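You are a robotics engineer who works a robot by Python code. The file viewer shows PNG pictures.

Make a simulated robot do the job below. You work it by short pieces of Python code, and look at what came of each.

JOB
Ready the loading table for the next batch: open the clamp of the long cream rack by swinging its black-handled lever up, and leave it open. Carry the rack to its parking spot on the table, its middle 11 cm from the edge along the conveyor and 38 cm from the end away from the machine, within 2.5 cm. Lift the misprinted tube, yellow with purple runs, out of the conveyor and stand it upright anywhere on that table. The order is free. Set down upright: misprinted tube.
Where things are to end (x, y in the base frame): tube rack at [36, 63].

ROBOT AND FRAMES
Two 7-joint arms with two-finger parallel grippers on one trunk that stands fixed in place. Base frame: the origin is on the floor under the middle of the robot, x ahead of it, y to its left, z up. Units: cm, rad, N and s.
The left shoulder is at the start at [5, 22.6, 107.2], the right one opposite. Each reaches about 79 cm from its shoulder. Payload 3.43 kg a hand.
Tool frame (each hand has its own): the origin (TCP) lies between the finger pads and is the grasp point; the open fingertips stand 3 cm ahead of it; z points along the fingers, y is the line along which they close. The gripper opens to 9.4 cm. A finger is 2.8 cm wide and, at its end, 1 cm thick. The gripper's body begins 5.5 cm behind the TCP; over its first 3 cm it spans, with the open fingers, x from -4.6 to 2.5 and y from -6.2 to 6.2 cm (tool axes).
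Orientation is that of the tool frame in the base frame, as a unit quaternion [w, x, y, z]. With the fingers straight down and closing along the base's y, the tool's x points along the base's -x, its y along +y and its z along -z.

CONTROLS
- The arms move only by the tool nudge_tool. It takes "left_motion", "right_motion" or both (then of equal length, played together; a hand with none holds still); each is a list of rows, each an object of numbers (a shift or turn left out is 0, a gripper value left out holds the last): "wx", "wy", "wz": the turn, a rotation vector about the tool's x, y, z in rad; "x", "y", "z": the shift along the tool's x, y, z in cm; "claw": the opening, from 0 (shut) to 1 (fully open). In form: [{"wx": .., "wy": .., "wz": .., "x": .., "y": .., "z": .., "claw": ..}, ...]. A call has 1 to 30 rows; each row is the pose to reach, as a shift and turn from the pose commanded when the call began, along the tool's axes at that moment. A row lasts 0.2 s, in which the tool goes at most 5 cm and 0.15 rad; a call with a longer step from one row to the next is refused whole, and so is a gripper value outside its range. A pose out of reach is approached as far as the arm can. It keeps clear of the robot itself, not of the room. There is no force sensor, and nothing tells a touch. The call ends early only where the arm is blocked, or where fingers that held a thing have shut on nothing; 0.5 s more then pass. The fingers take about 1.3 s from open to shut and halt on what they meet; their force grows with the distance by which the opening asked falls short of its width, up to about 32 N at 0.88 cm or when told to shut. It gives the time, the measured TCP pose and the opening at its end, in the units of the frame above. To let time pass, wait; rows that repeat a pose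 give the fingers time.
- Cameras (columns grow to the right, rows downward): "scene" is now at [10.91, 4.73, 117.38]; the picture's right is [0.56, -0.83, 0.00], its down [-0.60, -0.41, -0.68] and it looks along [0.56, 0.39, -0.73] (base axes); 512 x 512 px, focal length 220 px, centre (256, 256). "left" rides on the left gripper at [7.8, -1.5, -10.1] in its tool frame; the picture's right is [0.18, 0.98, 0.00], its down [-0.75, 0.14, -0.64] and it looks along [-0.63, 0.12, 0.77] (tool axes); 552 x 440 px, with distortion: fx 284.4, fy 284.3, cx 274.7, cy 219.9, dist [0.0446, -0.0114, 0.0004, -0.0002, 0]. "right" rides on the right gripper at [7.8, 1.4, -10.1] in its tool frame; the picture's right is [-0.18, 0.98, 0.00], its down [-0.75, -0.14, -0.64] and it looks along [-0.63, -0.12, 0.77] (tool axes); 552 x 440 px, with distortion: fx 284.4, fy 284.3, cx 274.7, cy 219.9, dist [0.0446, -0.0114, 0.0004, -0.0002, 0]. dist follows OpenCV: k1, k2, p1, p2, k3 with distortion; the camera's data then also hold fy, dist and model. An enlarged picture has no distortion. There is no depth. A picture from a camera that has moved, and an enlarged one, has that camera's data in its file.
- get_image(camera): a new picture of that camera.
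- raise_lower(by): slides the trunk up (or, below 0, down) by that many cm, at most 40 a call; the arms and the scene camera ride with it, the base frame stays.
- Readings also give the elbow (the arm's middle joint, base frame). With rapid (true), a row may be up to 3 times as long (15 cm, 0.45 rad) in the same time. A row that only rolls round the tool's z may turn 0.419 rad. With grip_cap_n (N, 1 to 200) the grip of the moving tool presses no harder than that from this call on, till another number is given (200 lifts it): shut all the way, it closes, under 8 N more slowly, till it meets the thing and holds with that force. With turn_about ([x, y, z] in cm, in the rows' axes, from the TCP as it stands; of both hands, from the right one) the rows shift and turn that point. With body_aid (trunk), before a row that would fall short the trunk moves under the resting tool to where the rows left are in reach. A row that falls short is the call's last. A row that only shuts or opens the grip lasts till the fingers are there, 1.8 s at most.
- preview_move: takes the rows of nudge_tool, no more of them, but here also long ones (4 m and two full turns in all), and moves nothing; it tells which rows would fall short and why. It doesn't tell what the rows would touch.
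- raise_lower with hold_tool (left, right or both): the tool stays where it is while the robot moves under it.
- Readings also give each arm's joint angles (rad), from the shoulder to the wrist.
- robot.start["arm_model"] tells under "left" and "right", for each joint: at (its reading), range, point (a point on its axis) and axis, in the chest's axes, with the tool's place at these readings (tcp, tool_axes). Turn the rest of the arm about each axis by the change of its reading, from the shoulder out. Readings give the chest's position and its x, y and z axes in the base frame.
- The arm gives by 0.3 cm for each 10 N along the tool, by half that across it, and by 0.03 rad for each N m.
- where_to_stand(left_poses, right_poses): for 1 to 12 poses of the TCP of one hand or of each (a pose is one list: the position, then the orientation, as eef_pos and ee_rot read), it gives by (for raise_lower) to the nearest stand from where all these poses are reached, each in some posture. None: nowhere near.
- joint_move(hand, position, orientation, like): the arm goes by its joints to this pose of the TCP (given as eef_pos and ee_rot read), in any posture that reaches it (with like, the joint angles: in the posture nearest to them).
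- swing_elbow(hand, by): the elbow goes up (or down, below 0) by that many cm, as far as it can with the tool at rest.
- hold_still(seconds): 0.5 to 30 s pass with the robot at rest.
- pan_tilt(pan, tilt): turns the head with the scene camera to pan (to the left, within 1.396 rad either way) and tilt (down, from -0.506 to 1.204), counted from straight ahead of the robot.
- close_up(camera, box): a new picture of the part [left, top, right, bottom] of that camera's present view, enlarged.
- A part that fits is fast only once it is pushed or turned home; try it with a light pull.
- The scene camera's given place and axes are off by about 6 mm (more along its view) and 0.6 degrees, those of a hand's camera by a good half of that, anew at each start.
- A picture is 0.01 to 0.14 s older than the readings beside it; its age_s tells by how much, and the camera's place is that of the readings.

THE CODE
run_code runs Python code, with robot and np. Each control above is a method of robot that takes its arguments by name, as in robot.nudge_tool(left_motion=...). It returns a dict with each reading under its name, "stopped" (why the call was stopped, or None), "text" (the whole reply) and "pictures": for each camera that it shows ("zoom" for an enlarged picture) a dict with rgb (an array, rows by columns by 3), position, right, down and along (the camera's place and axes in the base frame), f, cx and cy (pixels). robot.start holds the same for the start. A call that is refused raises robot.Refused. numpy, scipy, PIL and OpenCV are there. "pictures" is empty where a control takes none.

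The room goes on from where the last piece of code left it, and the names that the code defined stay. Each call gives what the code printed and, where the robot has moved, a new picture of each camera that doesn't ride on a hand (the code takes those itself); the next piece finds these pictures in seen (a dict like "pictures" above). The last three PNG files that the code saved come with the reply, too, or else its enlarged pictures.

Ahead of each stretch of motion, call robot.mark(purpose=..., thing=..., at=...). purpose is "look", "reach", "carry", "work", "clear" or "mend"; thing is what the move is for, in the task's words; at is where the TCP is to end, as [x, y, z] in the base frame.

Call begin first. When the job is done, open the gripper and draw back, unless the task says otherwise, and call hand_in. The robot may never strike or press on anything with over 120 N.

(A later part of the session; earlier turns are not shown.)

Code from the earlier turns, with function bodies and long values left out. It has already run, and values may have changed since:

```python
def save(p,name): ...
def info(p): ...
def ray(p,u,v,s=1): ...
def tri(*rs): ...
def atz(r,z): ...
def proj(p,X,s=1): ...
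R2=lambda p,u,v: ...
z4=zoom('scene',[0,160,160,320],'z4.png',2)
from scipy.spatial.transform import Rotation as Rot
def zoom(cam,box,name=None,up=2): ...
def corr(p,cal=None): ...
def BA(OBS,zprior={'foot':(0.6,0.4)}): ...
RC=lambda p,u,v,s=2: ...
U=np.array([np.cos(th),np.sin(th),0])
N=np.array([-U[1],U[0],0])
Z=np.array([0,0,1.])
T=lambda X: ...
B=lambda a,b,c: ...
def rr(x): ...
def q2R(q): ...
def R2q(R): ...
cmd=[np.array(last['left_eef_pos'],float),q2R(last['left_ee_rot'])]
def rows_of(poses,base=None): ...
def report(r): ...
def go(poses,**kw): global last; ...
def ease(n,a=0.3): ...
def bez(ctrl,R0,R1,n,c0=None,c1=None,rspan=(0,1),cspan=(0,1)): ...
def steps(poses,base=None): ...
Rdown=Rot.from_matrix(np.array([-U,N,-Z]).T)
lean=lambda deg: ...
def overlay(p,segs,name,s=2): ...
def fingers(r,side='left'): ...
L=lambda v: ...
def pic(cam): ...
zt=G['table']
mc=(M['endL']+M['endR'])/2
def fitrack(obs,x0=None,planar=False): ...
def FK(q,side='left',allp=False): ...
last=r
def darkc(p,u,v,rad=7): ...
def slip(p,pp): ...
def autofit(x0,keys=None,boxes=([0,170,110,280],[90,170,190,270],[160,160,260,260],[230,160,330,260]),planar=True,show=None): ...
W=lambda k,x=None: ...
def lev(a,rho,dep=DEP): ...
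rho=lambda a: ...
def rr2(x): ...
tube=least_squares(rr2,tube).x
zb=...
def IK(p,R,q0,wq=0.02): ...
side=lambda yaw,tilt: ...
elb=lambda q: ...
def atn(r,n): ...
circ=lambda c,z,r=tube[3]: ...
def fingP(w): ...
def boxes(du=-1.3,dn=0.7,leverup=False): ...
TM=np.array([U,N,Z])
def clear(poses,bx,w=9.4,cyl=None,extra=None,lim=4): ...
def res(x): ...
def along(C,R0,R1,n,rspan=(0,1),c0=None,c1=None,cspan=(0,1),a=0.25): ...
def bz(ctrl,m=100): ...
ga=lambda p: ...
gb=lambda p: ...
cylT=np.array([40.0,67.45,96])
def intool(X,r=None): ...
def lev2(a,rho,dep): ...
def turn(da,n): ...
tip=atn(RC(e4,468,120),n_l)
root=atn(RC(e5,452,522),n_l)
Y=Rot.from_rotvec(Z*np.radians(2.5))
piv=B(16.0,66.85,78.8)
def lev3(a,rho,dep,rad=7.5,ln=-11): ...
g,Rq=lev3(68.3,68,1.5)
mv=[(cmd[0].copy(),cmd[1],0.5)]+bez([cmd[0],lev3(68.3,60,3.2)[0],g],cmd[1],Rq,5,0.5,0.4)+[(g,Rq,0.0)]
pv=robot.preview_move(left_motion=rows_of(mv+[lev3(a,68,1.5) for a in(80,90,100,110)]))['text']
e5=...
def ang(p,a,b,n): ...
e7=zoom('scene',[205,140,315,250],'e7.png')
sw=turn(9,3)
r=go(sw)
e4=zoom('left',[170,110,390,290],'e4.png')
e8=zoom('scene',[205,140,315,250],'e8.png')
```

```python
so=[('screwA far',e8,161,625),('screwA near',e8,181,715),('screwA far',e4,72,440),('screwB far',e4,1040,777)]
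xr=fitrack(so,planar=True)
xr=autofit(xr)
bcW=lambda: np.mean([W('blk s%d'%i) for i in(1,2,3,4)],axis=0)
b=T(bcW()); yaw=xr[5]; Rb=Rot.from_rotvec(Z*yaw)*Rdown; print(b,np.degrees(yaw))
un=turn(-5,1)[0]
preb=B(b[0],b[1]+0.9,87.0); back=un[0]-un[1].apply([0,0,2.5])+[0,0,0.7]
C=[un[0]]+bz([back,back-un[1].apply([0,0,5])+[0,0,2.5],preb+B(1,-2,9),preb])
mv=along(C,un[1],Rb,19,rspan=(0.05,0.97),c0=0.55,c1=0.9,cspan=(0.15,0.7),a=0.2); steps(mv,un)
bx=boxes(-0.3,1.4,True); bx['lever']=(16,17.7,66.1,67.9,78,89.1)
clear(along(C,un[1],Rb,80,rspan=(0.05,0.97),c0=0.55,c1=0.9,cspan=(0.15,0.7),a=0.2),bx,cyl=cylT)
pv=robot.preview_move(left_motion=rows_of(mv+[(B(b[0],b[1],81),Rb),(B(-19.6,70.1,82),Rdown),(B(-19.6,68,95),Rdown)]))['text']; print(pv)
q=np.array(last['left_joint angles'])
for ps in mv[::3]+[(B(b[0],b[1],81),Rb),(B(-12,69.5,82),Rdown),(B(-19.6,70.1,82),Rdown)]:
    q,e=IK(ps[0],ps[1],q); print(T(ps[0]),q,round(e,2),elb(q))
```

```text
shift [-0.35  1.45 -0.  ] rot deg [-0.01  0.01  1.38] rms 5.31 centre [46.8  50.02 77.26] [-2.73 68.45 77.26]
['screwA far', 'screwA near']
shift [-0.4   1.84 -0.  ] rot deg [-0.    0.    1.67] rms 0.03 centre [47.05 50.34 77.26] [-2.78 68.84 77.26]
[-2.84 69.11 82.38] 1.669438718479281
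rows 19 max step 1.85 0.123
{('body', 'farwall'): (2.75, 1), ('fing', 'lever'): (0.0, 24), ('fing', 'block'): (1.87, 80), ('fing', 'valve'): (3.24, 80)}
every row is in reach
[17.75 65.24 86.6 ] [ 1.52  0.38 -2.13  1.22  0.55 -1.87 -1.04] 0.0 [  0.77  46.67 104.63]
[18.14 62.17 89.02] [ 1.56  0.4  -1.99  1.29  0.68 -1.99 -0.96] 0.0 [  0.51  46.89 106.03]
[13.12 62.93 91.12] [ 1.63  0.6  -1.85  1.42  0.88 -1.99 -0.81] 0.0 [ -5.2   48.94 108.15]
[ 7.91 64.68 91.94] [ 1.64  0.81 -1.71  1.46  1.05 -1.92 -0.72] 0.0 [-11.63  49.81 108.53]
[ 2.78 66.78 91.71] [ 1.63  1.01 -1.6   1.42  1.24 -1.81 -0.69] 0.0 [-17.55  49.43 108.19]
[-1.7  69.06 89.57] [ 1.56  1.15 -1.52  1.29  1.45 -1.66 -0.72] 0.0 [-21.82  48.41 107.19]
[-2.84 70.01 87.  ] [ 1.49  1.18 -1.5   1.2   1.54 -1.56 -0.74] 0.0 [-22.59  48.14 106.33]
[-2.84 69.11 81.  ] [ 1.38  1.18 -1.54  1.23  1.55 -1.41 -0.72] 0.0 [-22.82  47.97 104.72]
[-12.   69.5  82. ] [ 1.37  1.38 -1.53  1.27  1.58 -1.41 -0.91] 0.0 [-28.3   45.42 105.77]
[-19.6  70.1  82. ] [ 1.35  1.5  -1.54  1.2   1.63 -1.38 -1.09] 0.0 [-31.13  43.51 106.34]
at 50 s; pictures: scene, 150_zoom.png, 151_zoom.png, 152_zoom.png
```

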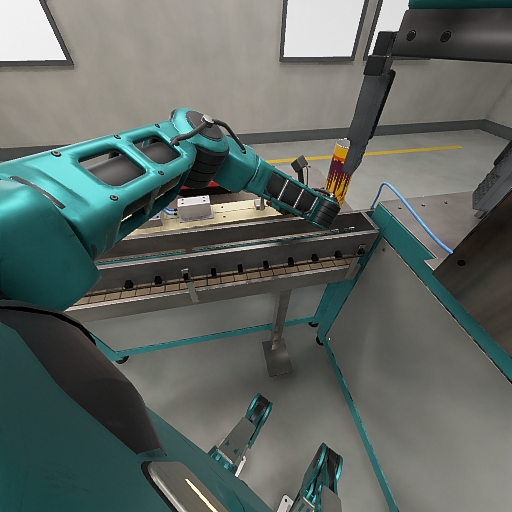

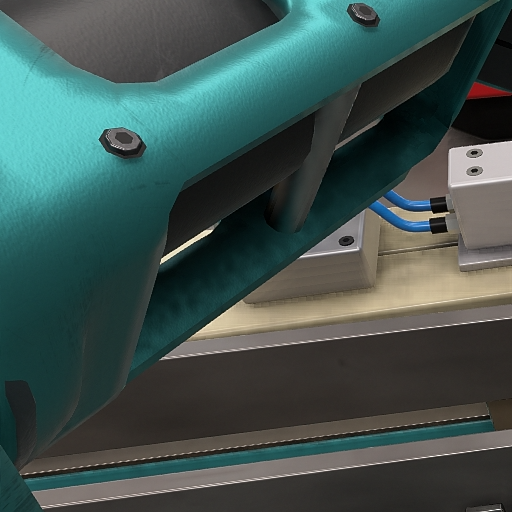

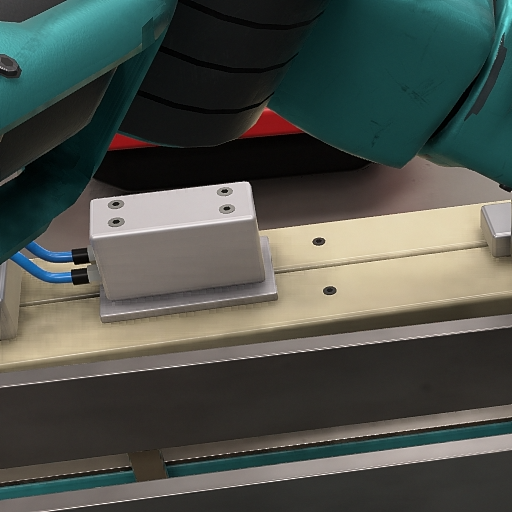

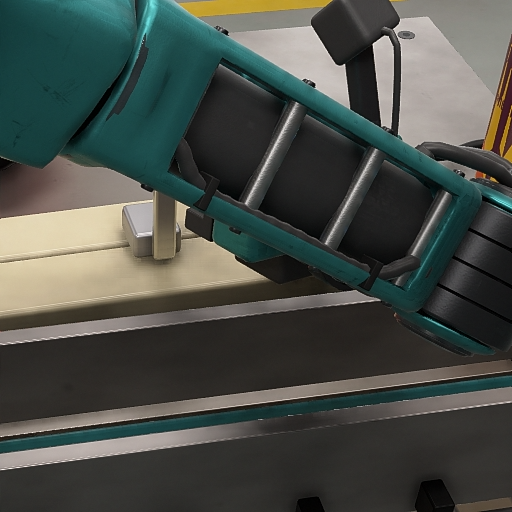

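```python
preb=B(b[0],70.1,87.0)
back=un[0]-un[1].apply([0,0,2.5])+[0,0,2.0]
C=[un[0]]+bz([back,back-un[1].apply([0,0,7])+[0,0,5.5],preb+B(1,-2,10),preb])
kw=dict(rspan=(0.03,0.97),c0=0.55,c1=0.9,cspan=(0.3,0.8),a=0.2)
mv=along(C,un[1],Rb,17,**kw); steps(mv,un)
fine=along(C,un[1],Rb,100,**kw); clear(fine,bx,cyl=cylT)
v=np.array(bx['lever']); dmin=min(np.linalg.norm(np.maximum(0,np.maximum(v[0::2]-X,X-v[1::2])),axis=1).min() for ps in fine for X in [(ps[0]+ps[1].apply(fingP(9.4*ps[2])))@TM.T])
pv=robot.preview_move(left_motion=rows_of(mv))['text']; print(pv,dmin)
if pv.startswith('every') and dmin>0.9:
    robot.mark(purpose='clear',thing='black-handled lever',at=L(back))
    r=go([(cmd[0].copy(),cmd[1],0.55)],grip_cap_n=200)
    robot.mark(purpose='reach',thing='long cream rack',at=L(B(b[0],70.1,81)))
    r=go([(un[0],un[1],0.55)]+mv)
    l13=pic('left'); overlay(l13,[],'l13.png')
    e8=zoom('scene',[130,120,360,300],'e8.png')
```

```text
rows 17 max step 2.3 0.134
{('body', 'farwall'): (2.76, 1), ('fing', 'lever'): (1.2, 8), ('fing', 'block'): (1.83, 100), ('fing', 'valve'): (3.24, 100)}
every row is in reach 1.2049832406627068
stopped None t 50.7 tcp [59.46 32.87 86.54] T [18.37 65.41 86.54] err [ 0.11 -0.17  0.25] roterr deg [ 0.03 -0.17 -0.13] grip 5.23
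 q [1.508, 0.342, -2.157, 1.162, 0.552, -1.869, -1.114] elbow [34.19, 31.36, 104.27] chest [0.1, -0.05, 107.23]
stopped None t 54.6 tcp [47.89 51.15 87.1 ] T [-2.77 70.02 87.1 ] err [ 0.07 -0.08  0.1 ] roterr deg [-0.07 -0.41  0.02] grip 8.43
 q [1.676, 1.175, -1.766, 1.201, 1.649, -1.491, -0.744] elbow [18.63, 49.88, 108.2] chest [0.1, -0.03, 107.28]
at 55 s; pictures: scene, l13.png, e8.png
```

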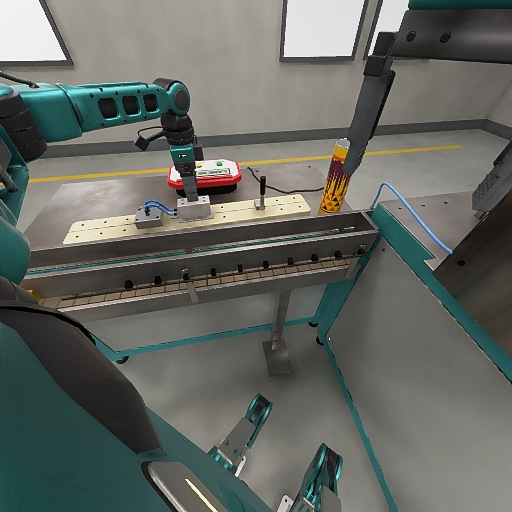

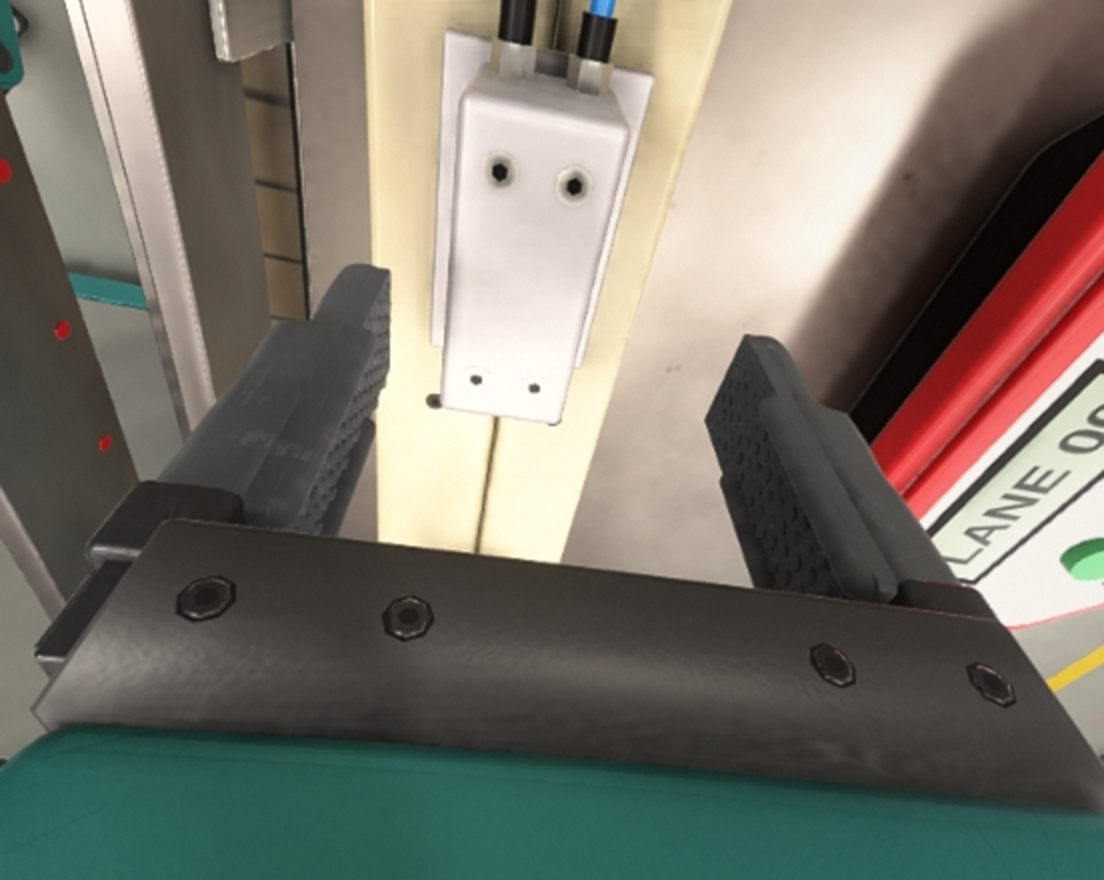

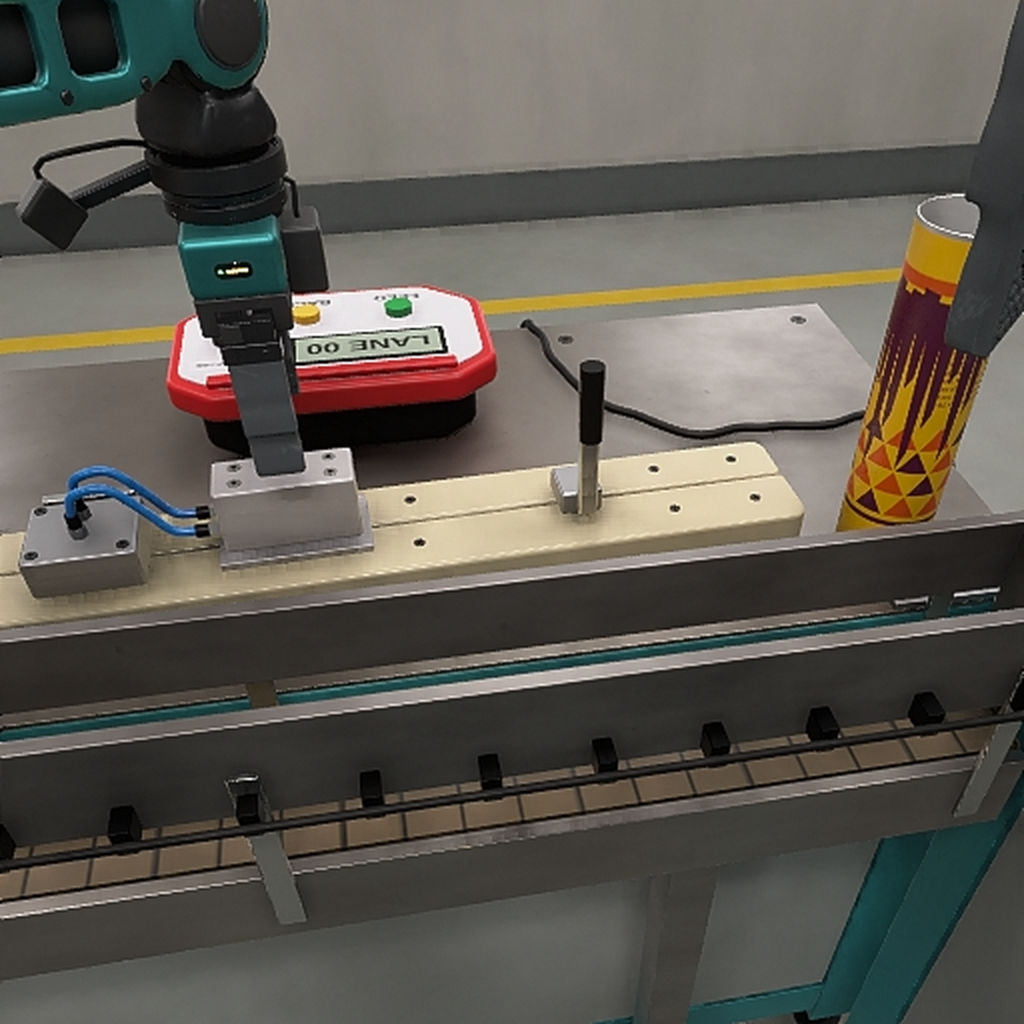

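```python
xr=autofit(np.r_[xr[:5],np.radians(2.6)]); b=T(bcW()); Rb=Rot.from_rotvec(Z*xr[5])*Rdown; print(b)
pp=slip(l13,[(500,171),(574,186),(476,380),(534,388)])
g3=B(b[0]-0.1,b[1]+1.05,80.9)
robot.mark(purpose='reach',thing='long cream rack',at=L(g3))
r=go(bez([cmd[0],g3],cmd[1],Rb,4,0.9,0.8)+[(g3,Rb,0.0)],grip_cap_n=4); print(r['chest axes'])
l14=pic('left'); overlay(l14,[],'l14.png')
xr2=autofit(xr)
```

```text
['screwA far', 'screwA near', 'screwB far', 'screwB near', 'screwC far', 'screwC near', 'screwD far', 'screwD near', 'screwE far', 'screwE near', 'screwF far', 'screwF near']
shift [-0.37  1.77 -0.  ] rot deg [-0.   -0.01  2.14] rms 0.98 centre [47.02 50.26 77.25] [-2.75 68.77 77.25]
[-2.81 69.04 82.37]
in hand [0.102, -1.345, -5.941] world [-0.45  1.82 -0.05] 1.0852283302629644
stopped None t 60.9 tcp [47.53 51.11 80.86] T [-2.99 69.73 80.86] err [-0.09 -0.35 -0.04] roterr deg [-0.26  0.01  0.06] grip 6.53
 q [1.566, 1.152, -1.829, 1.173, 1.677, -1.332, -0.744] elbow [19.19, 49.85, 106.66] chest [-0.05, -0.05, 107.27]
[[1.0, 0.0, 0.0006], [0.0, 1.0, 0.0005], [-0.0006, -0.0005, 1.0]]
['screwA far', 'screwA near', 'screwB far', 'screwB near', 'screwC far', 'screwC near', 'screwD far', 'screwD near', 'screwE far', 'screwE near', 'screwF far', 'screwF near']
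shift [-0.35  1.78 -0.  ] rot deg [ 0.   -0.01  2.14] rms 0.9 centre [47.03 50.25 77.25] [-2.73 68.78 77.25]
at 62 s; pictures: scene, l14.png
```

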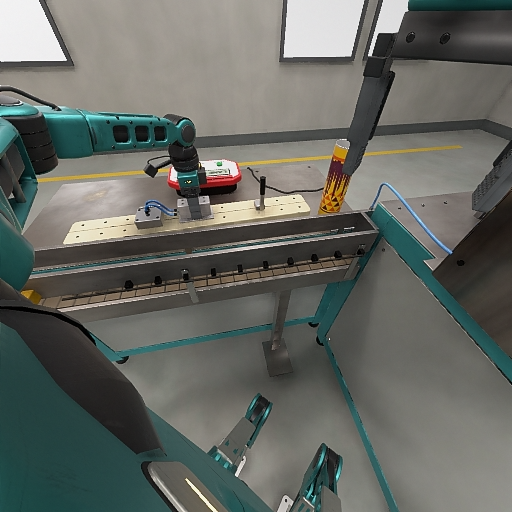

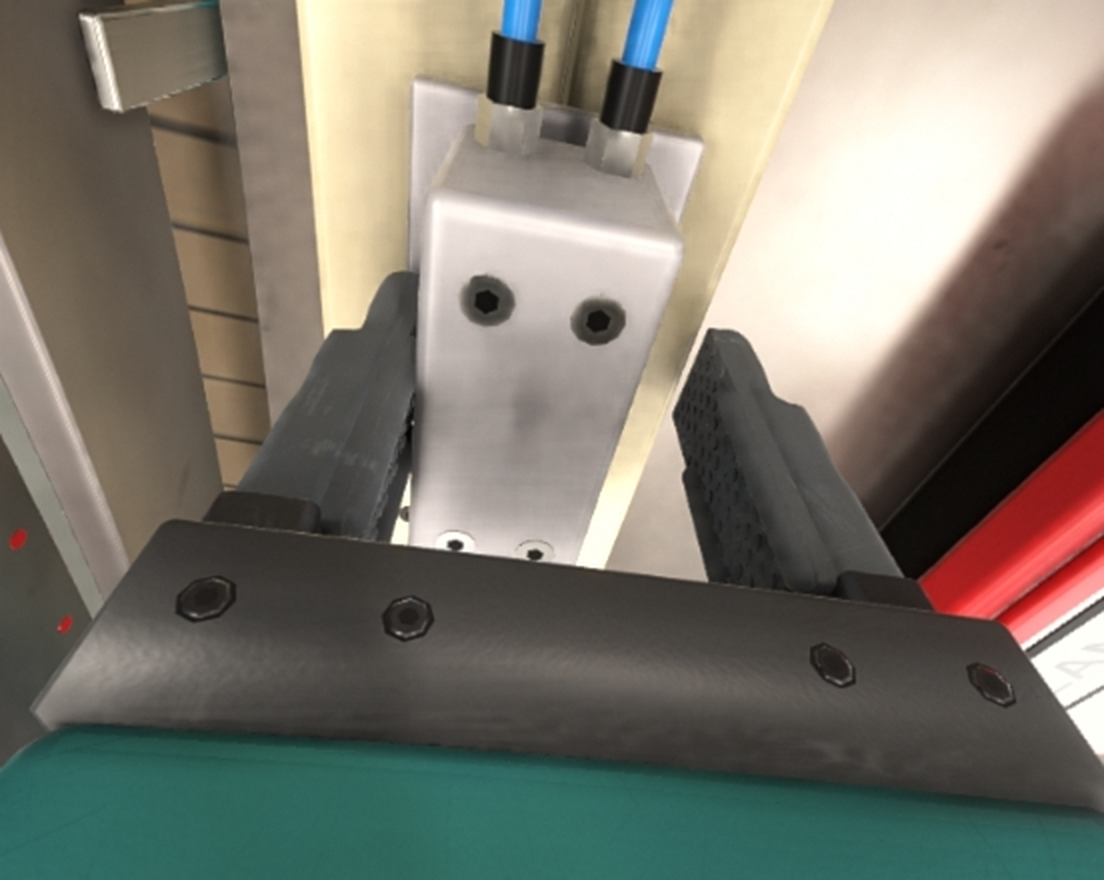

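```python
g4=g3+B(0,-0.7,0)
r=go([(g3+B(0,-0.35,0),Rb,0.0),(g4,Rb,0.0),(g4,Rb,0.0)],grip_cap_n=60); print(r['chest axes'])
l15=pic('left'); pp=slip(l15,[(552,305),(662,325),(502,545),(580,554)])
robot.mark(purpose='carry',thing='long cream rack',at=L(B(-19.7,70.2,81)))
r=go(bez([cmd[0],cmd[0]+[0,0,1.9]],Rb,Rb,6)); print(r['chest axes'])
l16=pic('left'); overlay(l16,[],'l16.png'); pp=slip(l16,[(552,295),(658,314),(503,533),(579,542)])
xr=autofit(np.r_[xr[:3]+0.35*N,xr[3:]],planar=False)
```

```text
stopped None t 65.2 tcp [47.04 50.67 80.84] T [-3.03 69.07 80.84] err [-0.12 -0.31 -0.06] roterr deg [-0.05  0.1   0.31] grip 4.47
 q [1.571, 1.175, -1.831, 1.229, 1.66, -1.328, -0.707] elbow [18.52, 49.63, 106.7] chest [-0.06, -0.07, 107.27]
[[1.0, 0.0, 0.0008], [0.0, 1.0, 0.0007], [-0.0008, -0.0007, 1.0]]
in hand [-0.006, -0.153, 1.017] world [-0.53  1.7   0.66] 5.72517292971952
stopped None t 66.9 tcp [47.12 50.89 81.42] T [-3.13 69.28 81.42] err [-0.22 -0.1  -1.38] roterr deg [-0.38  0.58  0.16] grip 4.47
 q [1.583, 1.178, -1.82, 1.23, 1.651, -1.356, -0.709] elbow [18.26, 49.88, 106.97] chest [0.25, 0.18, 107.22]
[[1.0, 0.0, -0.0023], [0.0, 1.0, -0.0025], [0.0023, 0.0025, 1.0]]
in hand [0.28, -0.058, -0.051] world [-0.39  2.25  0.04] 1.1207173188752222
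['screwA far', 'screwA near', 'screwB far', 'screwB near', 'screwC far', 'screwC near', 'screwD far', 'screwD near', 'screwE far', 'screwE near', 'screwF far', 'screwF near']
shift [-0.57  2.36 -0.05] rot deg [ 0.1  -0.04  1.84] rms 0.59 centre [47.3  50.82 77.21] [-2.95 69.36 77.21]
at 67 s; pictures: scene, l16.png
```

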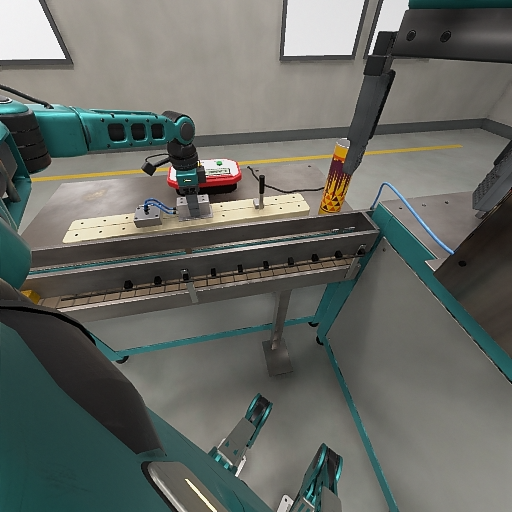

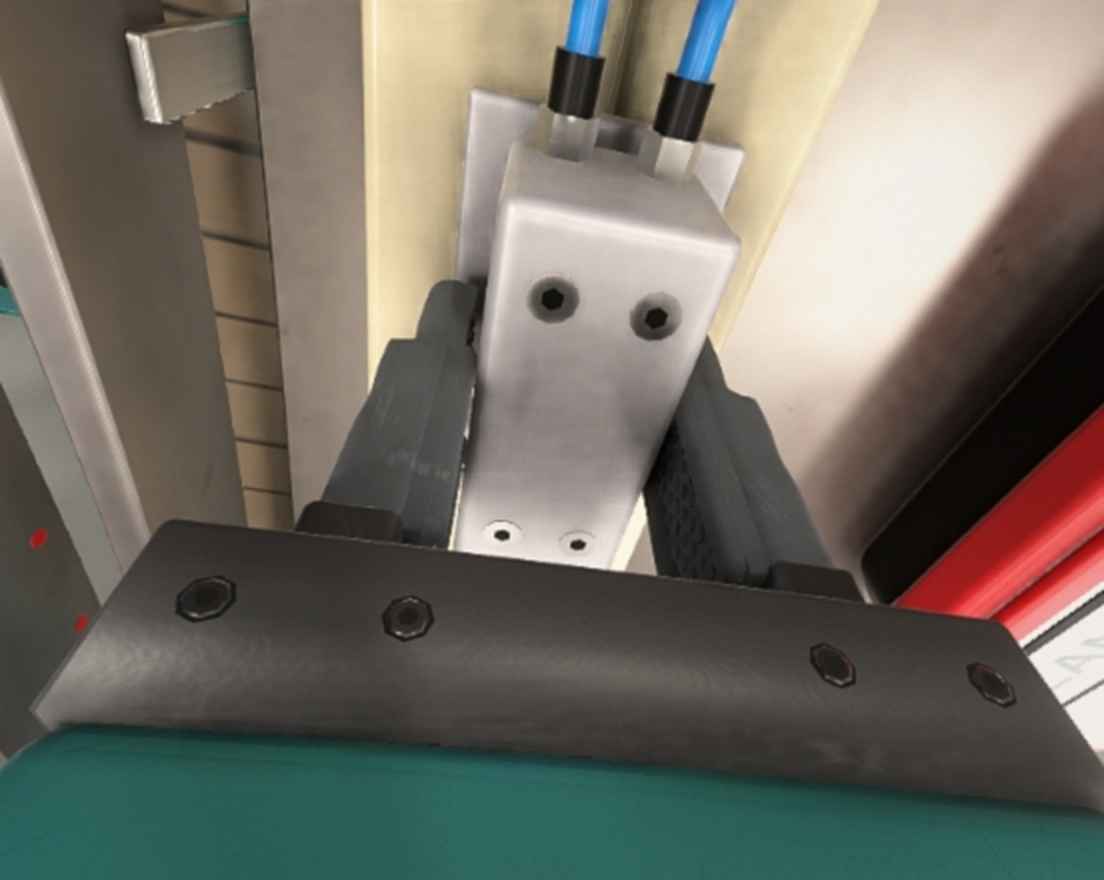

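```python
print('table left end',T(atz(RC(z4,60,577),zt)),T(atz(RC(z4,399,153),zt)))
print('table near edge',T(atz(RC(l16,230,250),zt)),T(atz(RC(l13,303,150),zt)))
goal=np.array([36,63,0.]); dlt=goal-(mc+xr[:3]); dlt[2]=0; print(T(dlt))
p0=cmd[0].copy(); p1=p0+dlt-[0,0,0.3]; R1=Rot.from_rotvec(-Z*xr[5])*cmd[1]
mv=along([p0,p0+0.04*dlt-[0,0,0.3],p1],cmd[1],R1,15,rspan=(0.1,0.8),a=0.3); steps(mv)
pv=robot.preview_move(left_motion=rows_of(mv))['text']; print(pv)
if pv.startswith('every'):
    robot.mark(purpose='carry',thing='long cream rack',at=L(p1-[0,0,1.05]))
    r=go(mv,grip_cap_n=200); print(r['chest axes'])
    l17=pic('left'); overlay(l17,[],'l17.png'); pp=slip(l17,[(552,298),(656,317),(502,535),(578,545)])
    xr=autofit(np.r_[xr[:3]+dlt,0,0,0],planar=False)
    e8=zoom('scene',[0,110,290,330],'e8.png')
```

```text
table left end [-57.19  69.47  71.76] [-57.5  108.36  71.76]
table near edge [-0.06 58.41 71.76] [-1.87 60.05 71.76]
[-16.61   0.52   0.  ]
rows 15 max step 1.42 0.004
every row is in reach
stopped None t 70.3 tcp [36.39 62.91 83.44] T [-19.22  70.09  83.44] err [0.3  0.19 0.94] roterr deg [ 0.14 -0.93  0.04] grip 3.99
 q [1.578, 1.513, -1.742, 1.227, 1.641, -1.405, -1.079] elbow [8.38, 52.65, 106.87] chest [0.04, 0.02, 107.28]
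[[1.0, 0.0, -0.0014], [0.0, 1.0, -0.0015], [0.0014, 0.0015, 1.0]]
in hand [0.043, -0.043, 0.286] world [-17.02   3.01   2.55] 22.937356235056257
[]
Traceback (most recent call last):
  File "code51", line 12, in <module>
    xr=autofit(np.r_[xr[:3]+dlt,0,0,0],planar=False)
  File "code27", line 14, in autofit
    return fitrack(obs,x0,planar)
  File "code17", line 11, in fitrack
    s=least_squares(res,np.zeros(6) if x0 is None else x0)
  File "code17", line 9, in res
    R=Rot.from_rotvec(x[3:]); r=np.concatenate([proj(corr(p),mc+x[:3]+R.apply(M[k]-mc),2)-[u,v] for k,p,u,v in obs])
                                ~~~~~~~~~~~~~~^^^^^^^^^^^^^^^^^^^^^^^^^^^^^^^^^^^^^^^^^^^^^^^^^^^^^^^^^^^^^^^^^^^^^^
ValueError: need at least one array to concatenate
at 70 s; pictures: scene, l17.png
```

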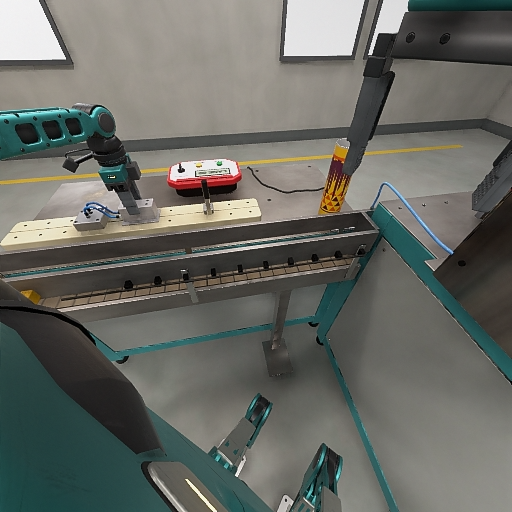

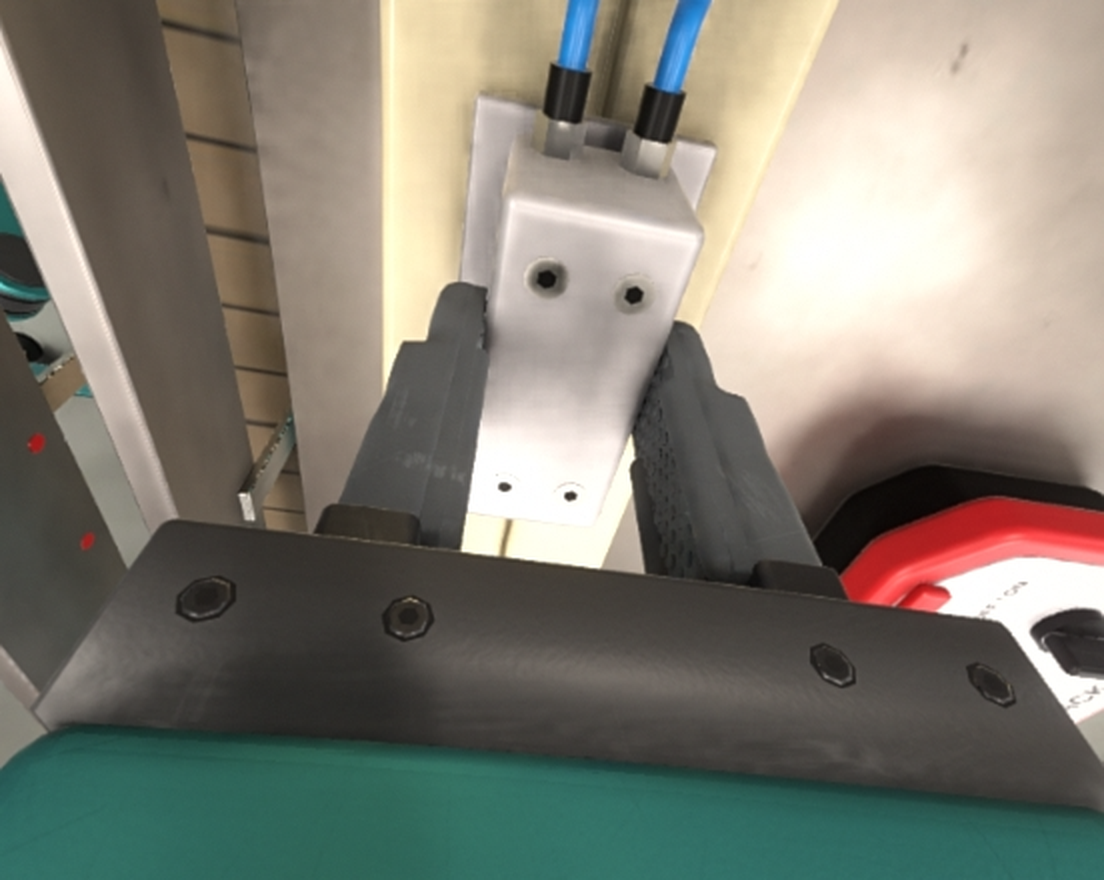

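```python
print(last['text'])
pp=slip(l17,[(547,277),(634,295),(504,486),(571,496)])
h1=zoom('scene',[0,170,110,280],'h1.png'); h2=zoom('scene',[160,155,270,265],'h2.png'); h3=zoom('scene',[70,150,180,260],'h3.png')
```

```text
clock: 70.3
left_eef_pos: [36.39, 62.91, 83.44]
left_ee_rot: [0.008, 0.383, 0.924, -0.002]
left_grip_width: 3.99
left_joint angles: [1.578, 1.513, -1.742, 1.227, 1.641, -1.405, -1.079]
left_elbow: [8.38, 52.65, 106.87]
right_eef_pos: [34.58, 4.24, 110.17]
right_ee_rot: [-0.001, 0.0, 1.0, 0.0]
right_grip_width: 9.41
right_joint angles: [2.217, 0.136, -1.576, 1.559, -0.93, 1.655, -1.693]
right_elbow: [29.33, -24.52, 125.68]
left joints allow a turn about the tool's z of: [1.92, -4.014]
trunk travel left (down, up): [-10.0, 16.7]
chest position: [0.04, 0.02, 107.28]
chest axes: [[1.0, 0.0, -0.0014], [0.0, 1.0, -0.0015], [0.0014, 0.0015, 1.0]]
head pan, tilt: [0.6, 0.819]
in hand [0.917, -0.041, -2.266] world [-16.1    3.05   0.03] 1.325524859507368
at 70 s; pictures: h1.png, h2.png, h3.png
```

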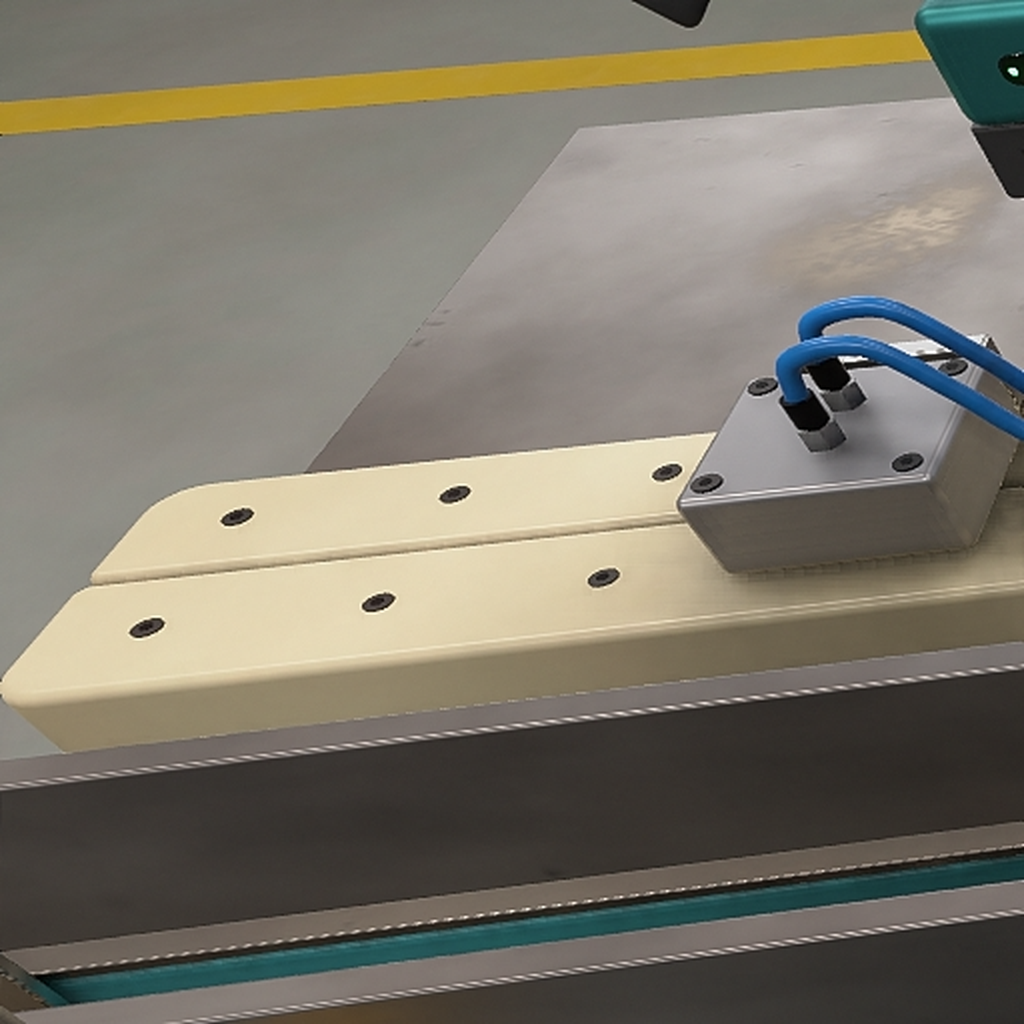

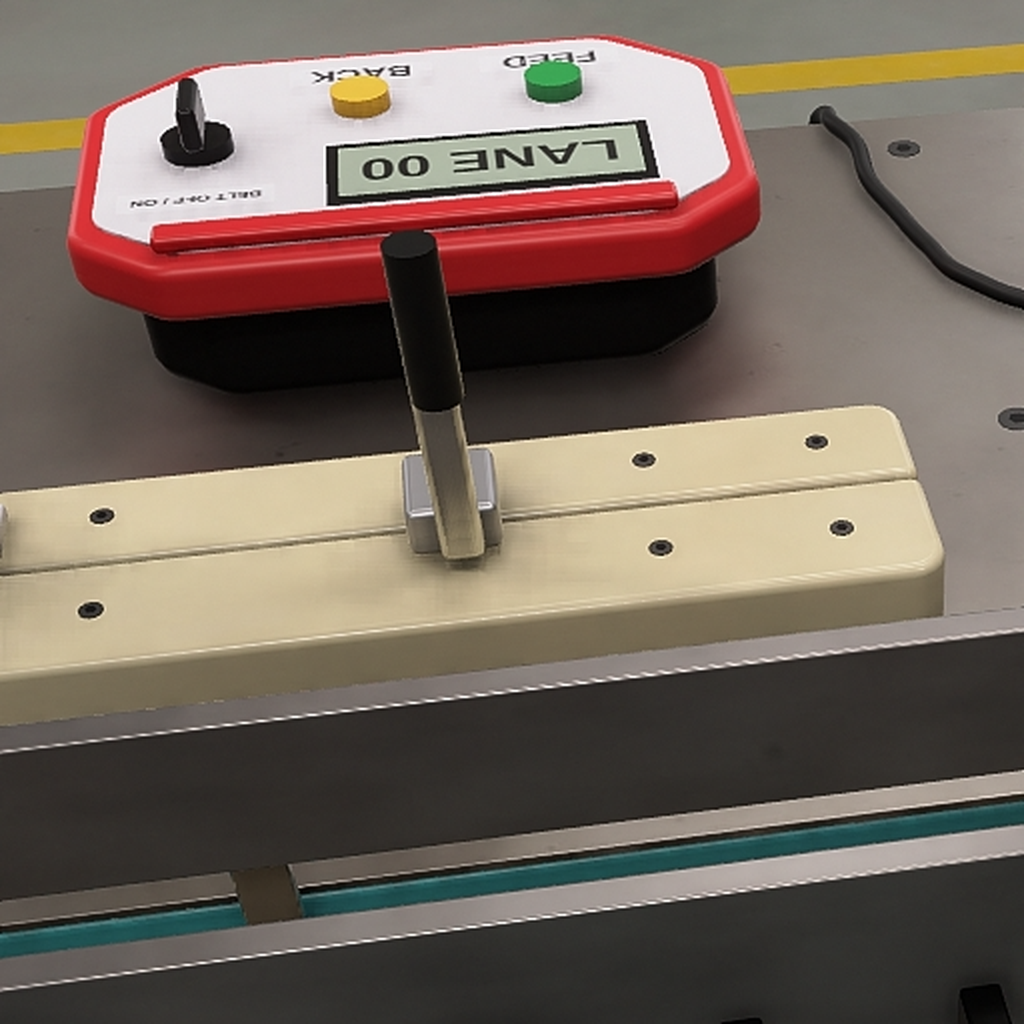

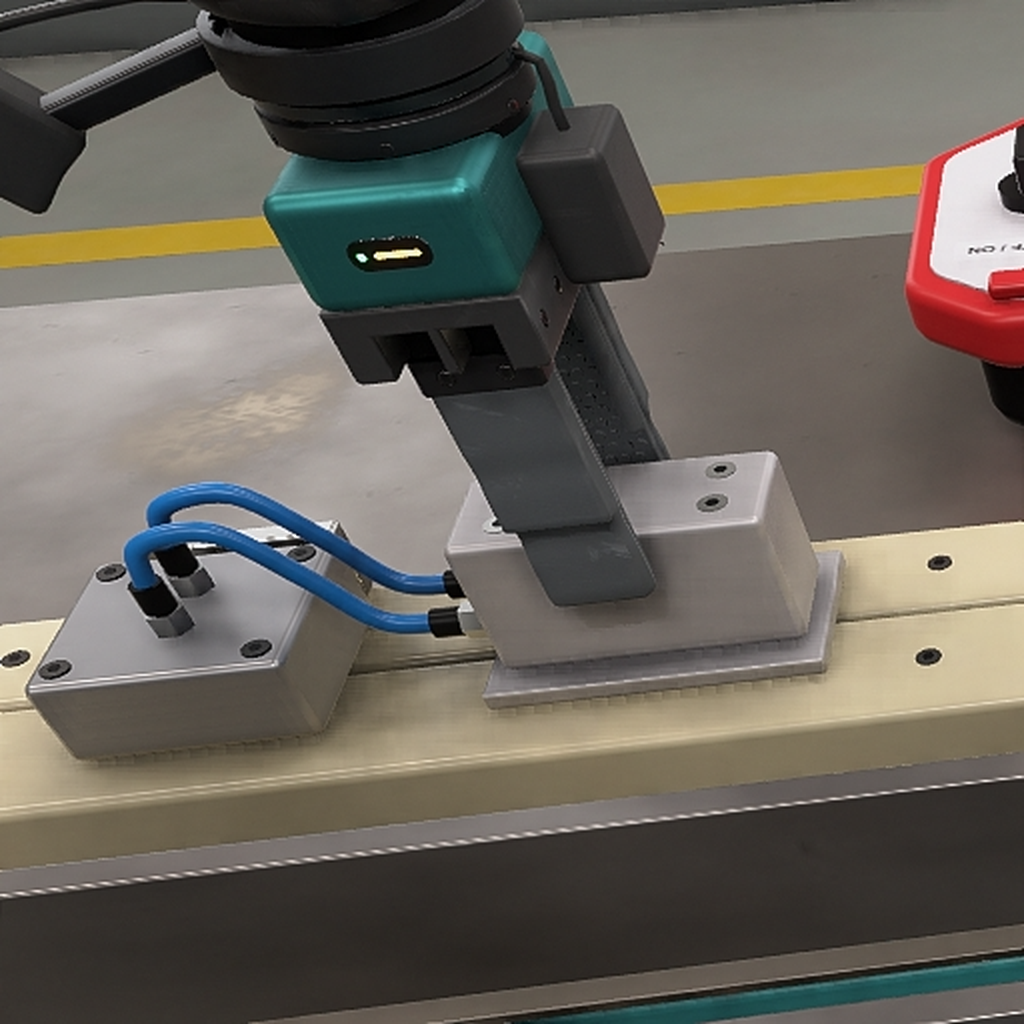

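```python
so=[('screwE far',h1,237,517),('screwE near',h1,147,628),('screwD far',h1,455,494),('screwD near',h1,379,602),('screwC far',h1,667,472),('screwC near',h1,603,577),
('screwA far',h2,102,516),('screwA near',h2,90,610),('screwB far',h2,644,460),('screwB near',h2,660,548),('screwF far',h2,817,442),('screwF near',h2,841,527)]
fitrack(so); xr=fitrack(so,planar=True)
dlt=goal-(mc+xr[:3]); dlt[2]=0; print(T(dlt))
p1=cmd[0]+U*(dlt@U)-[0,0,0.7]
robot.mark(purpose='carry',thing='long cream rack',at=L(np.r_[p1[:2],83.4]))
r=go(bez([cmd[0],p1],cmd[1],cmd[1],3)); print(r['chest axes'])
xr=autofit(np.r_[xr[:3]+0.85*U*(dlt@U),xr[3:]],boxes=([0,170,110,280],[160,155,270,265]))
l18=pic('left'); overlay(l18,[],'l18.png')
```

```text
shift [-16.24   3.2   -0.01] rot deg [ 0.07 -0.01 -0.03] rms 0.68 centre [36.89 62.57 77.24] [-18.62  70.2   77.24]
shift [-16.24   3.19  -0.  ] rot deg [ 0.   -0.01 -0.03] rms 0.67 centre [36.88 62.55 77.26] [-18.62  70.19  77.26]
[-0.94 -0.31  0.  ]
stopped None t 71.2 tcp [35.98 63.14 83.53] T [-19.67  69.96  83.53] err [0.79 0.06 1.73] roterr deg [ 0.17 -1.29  0.04] grip 4.0
 q [1.571, 1.517, -1.74, 1.213, 1.649, -1.4, -1.1] elbow [8.64, 52.85, 106.83] chest [0.06, 0.04, 107.32]
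[[1.0, 0.0, -0.0007], [0.0, 1.0, 0.0003], [0.0007, -0.0003, 1.0]]
['screwA far', 'screwA near', 'screwB far', 'screwB near', 'screwC far', 'screwC near', 'screwD far', 'screwD near', 'screwE far', 'screwE near', 'screwF far', 'screwF near']
shift [-16.63   3.16  -0.  ] rot deg [ 0.   -0.01 -0.08] rms 0.65 centre [36.58 62.81 77.26] [-19.01  70.16  77.26]
at 71 s; pictures: scene, l18.png
```

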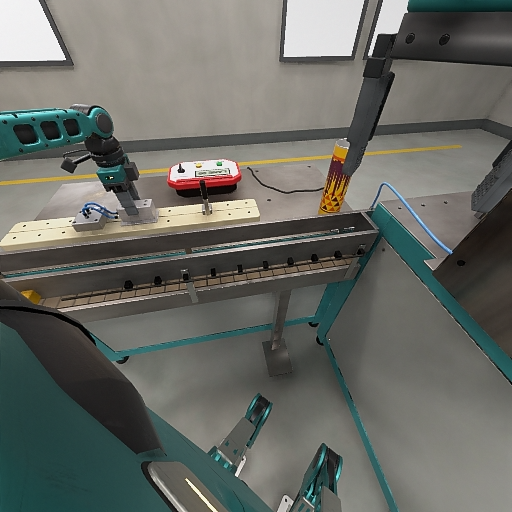

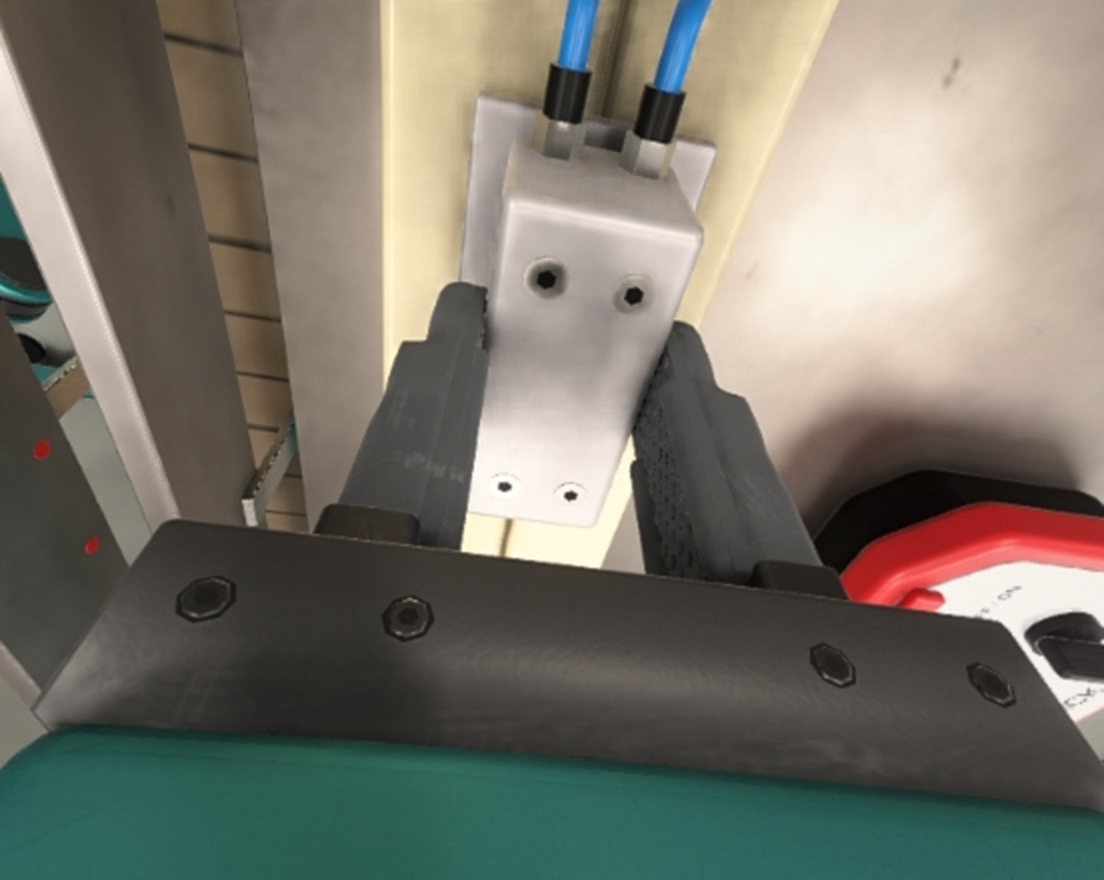

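```python
p0=cmd[0].copy(); pe=p0+B(0,-6,15)
robot.mark(purpose='clear',thing='long cream rack',at=L(pe))
mv=[(p0,cmd[1],0.75)]+bez([p0,p0+[0,0,10],pe],cmd[1],cmd[1],7,0.75,1.0); steps(mv)
r=go(mv)
xr=autofit(xr,boxes=([0,170,110,280],[160,155,270,265]),planar=False)
h2=zoom('scene',[160,155,270,265],'h2.png'); overlay(h2,[[W('lever end top')+U*-0.6+[0,0,z] for z in (0,10)]],'h2.png')
h3=zoom('scene',[260,115,390,245]); overlay(h3,[circ(B(40,67.45,0),zt),circ(B(40,67.45,0),zt+tube[2]-zb)],'h3.png')
h4=zoom('scene',[0,60,380,340],'h4.png')
```

```text
rows 8 max step 3.05 0.0
stopped None t 73.8 tcp [31.04 59.56 96.63] T [-20.59  63.93  96.63] err [-0.14  0.03 -0.17] roterr deg [ 0.09 -0.21 -0.06] grip 9.27
 q [1.838, 1.681, -1.524, 1.524, 1.524, -1.878, -0.953] elbow [3.6, 53.01, 106.58] chest [0.01, 0.11, 106.98]
['screwA far', 'screwA near', 'screwB far', 'screwB near', 'screwC near', 'screwD far', 'screwD near', 'screwE far', 'screwE near', 'screwF far', 'screwF near']
shift [-16.64   3.23  -0.07] rot deg [ 0.15  0.05 -0.01] rms 0.77 centre [36.62 62.87 77.19] [-19.02  70.22  77.19]
at 74 s; pictures: scene, h2.png, h3.png, h4.png
```

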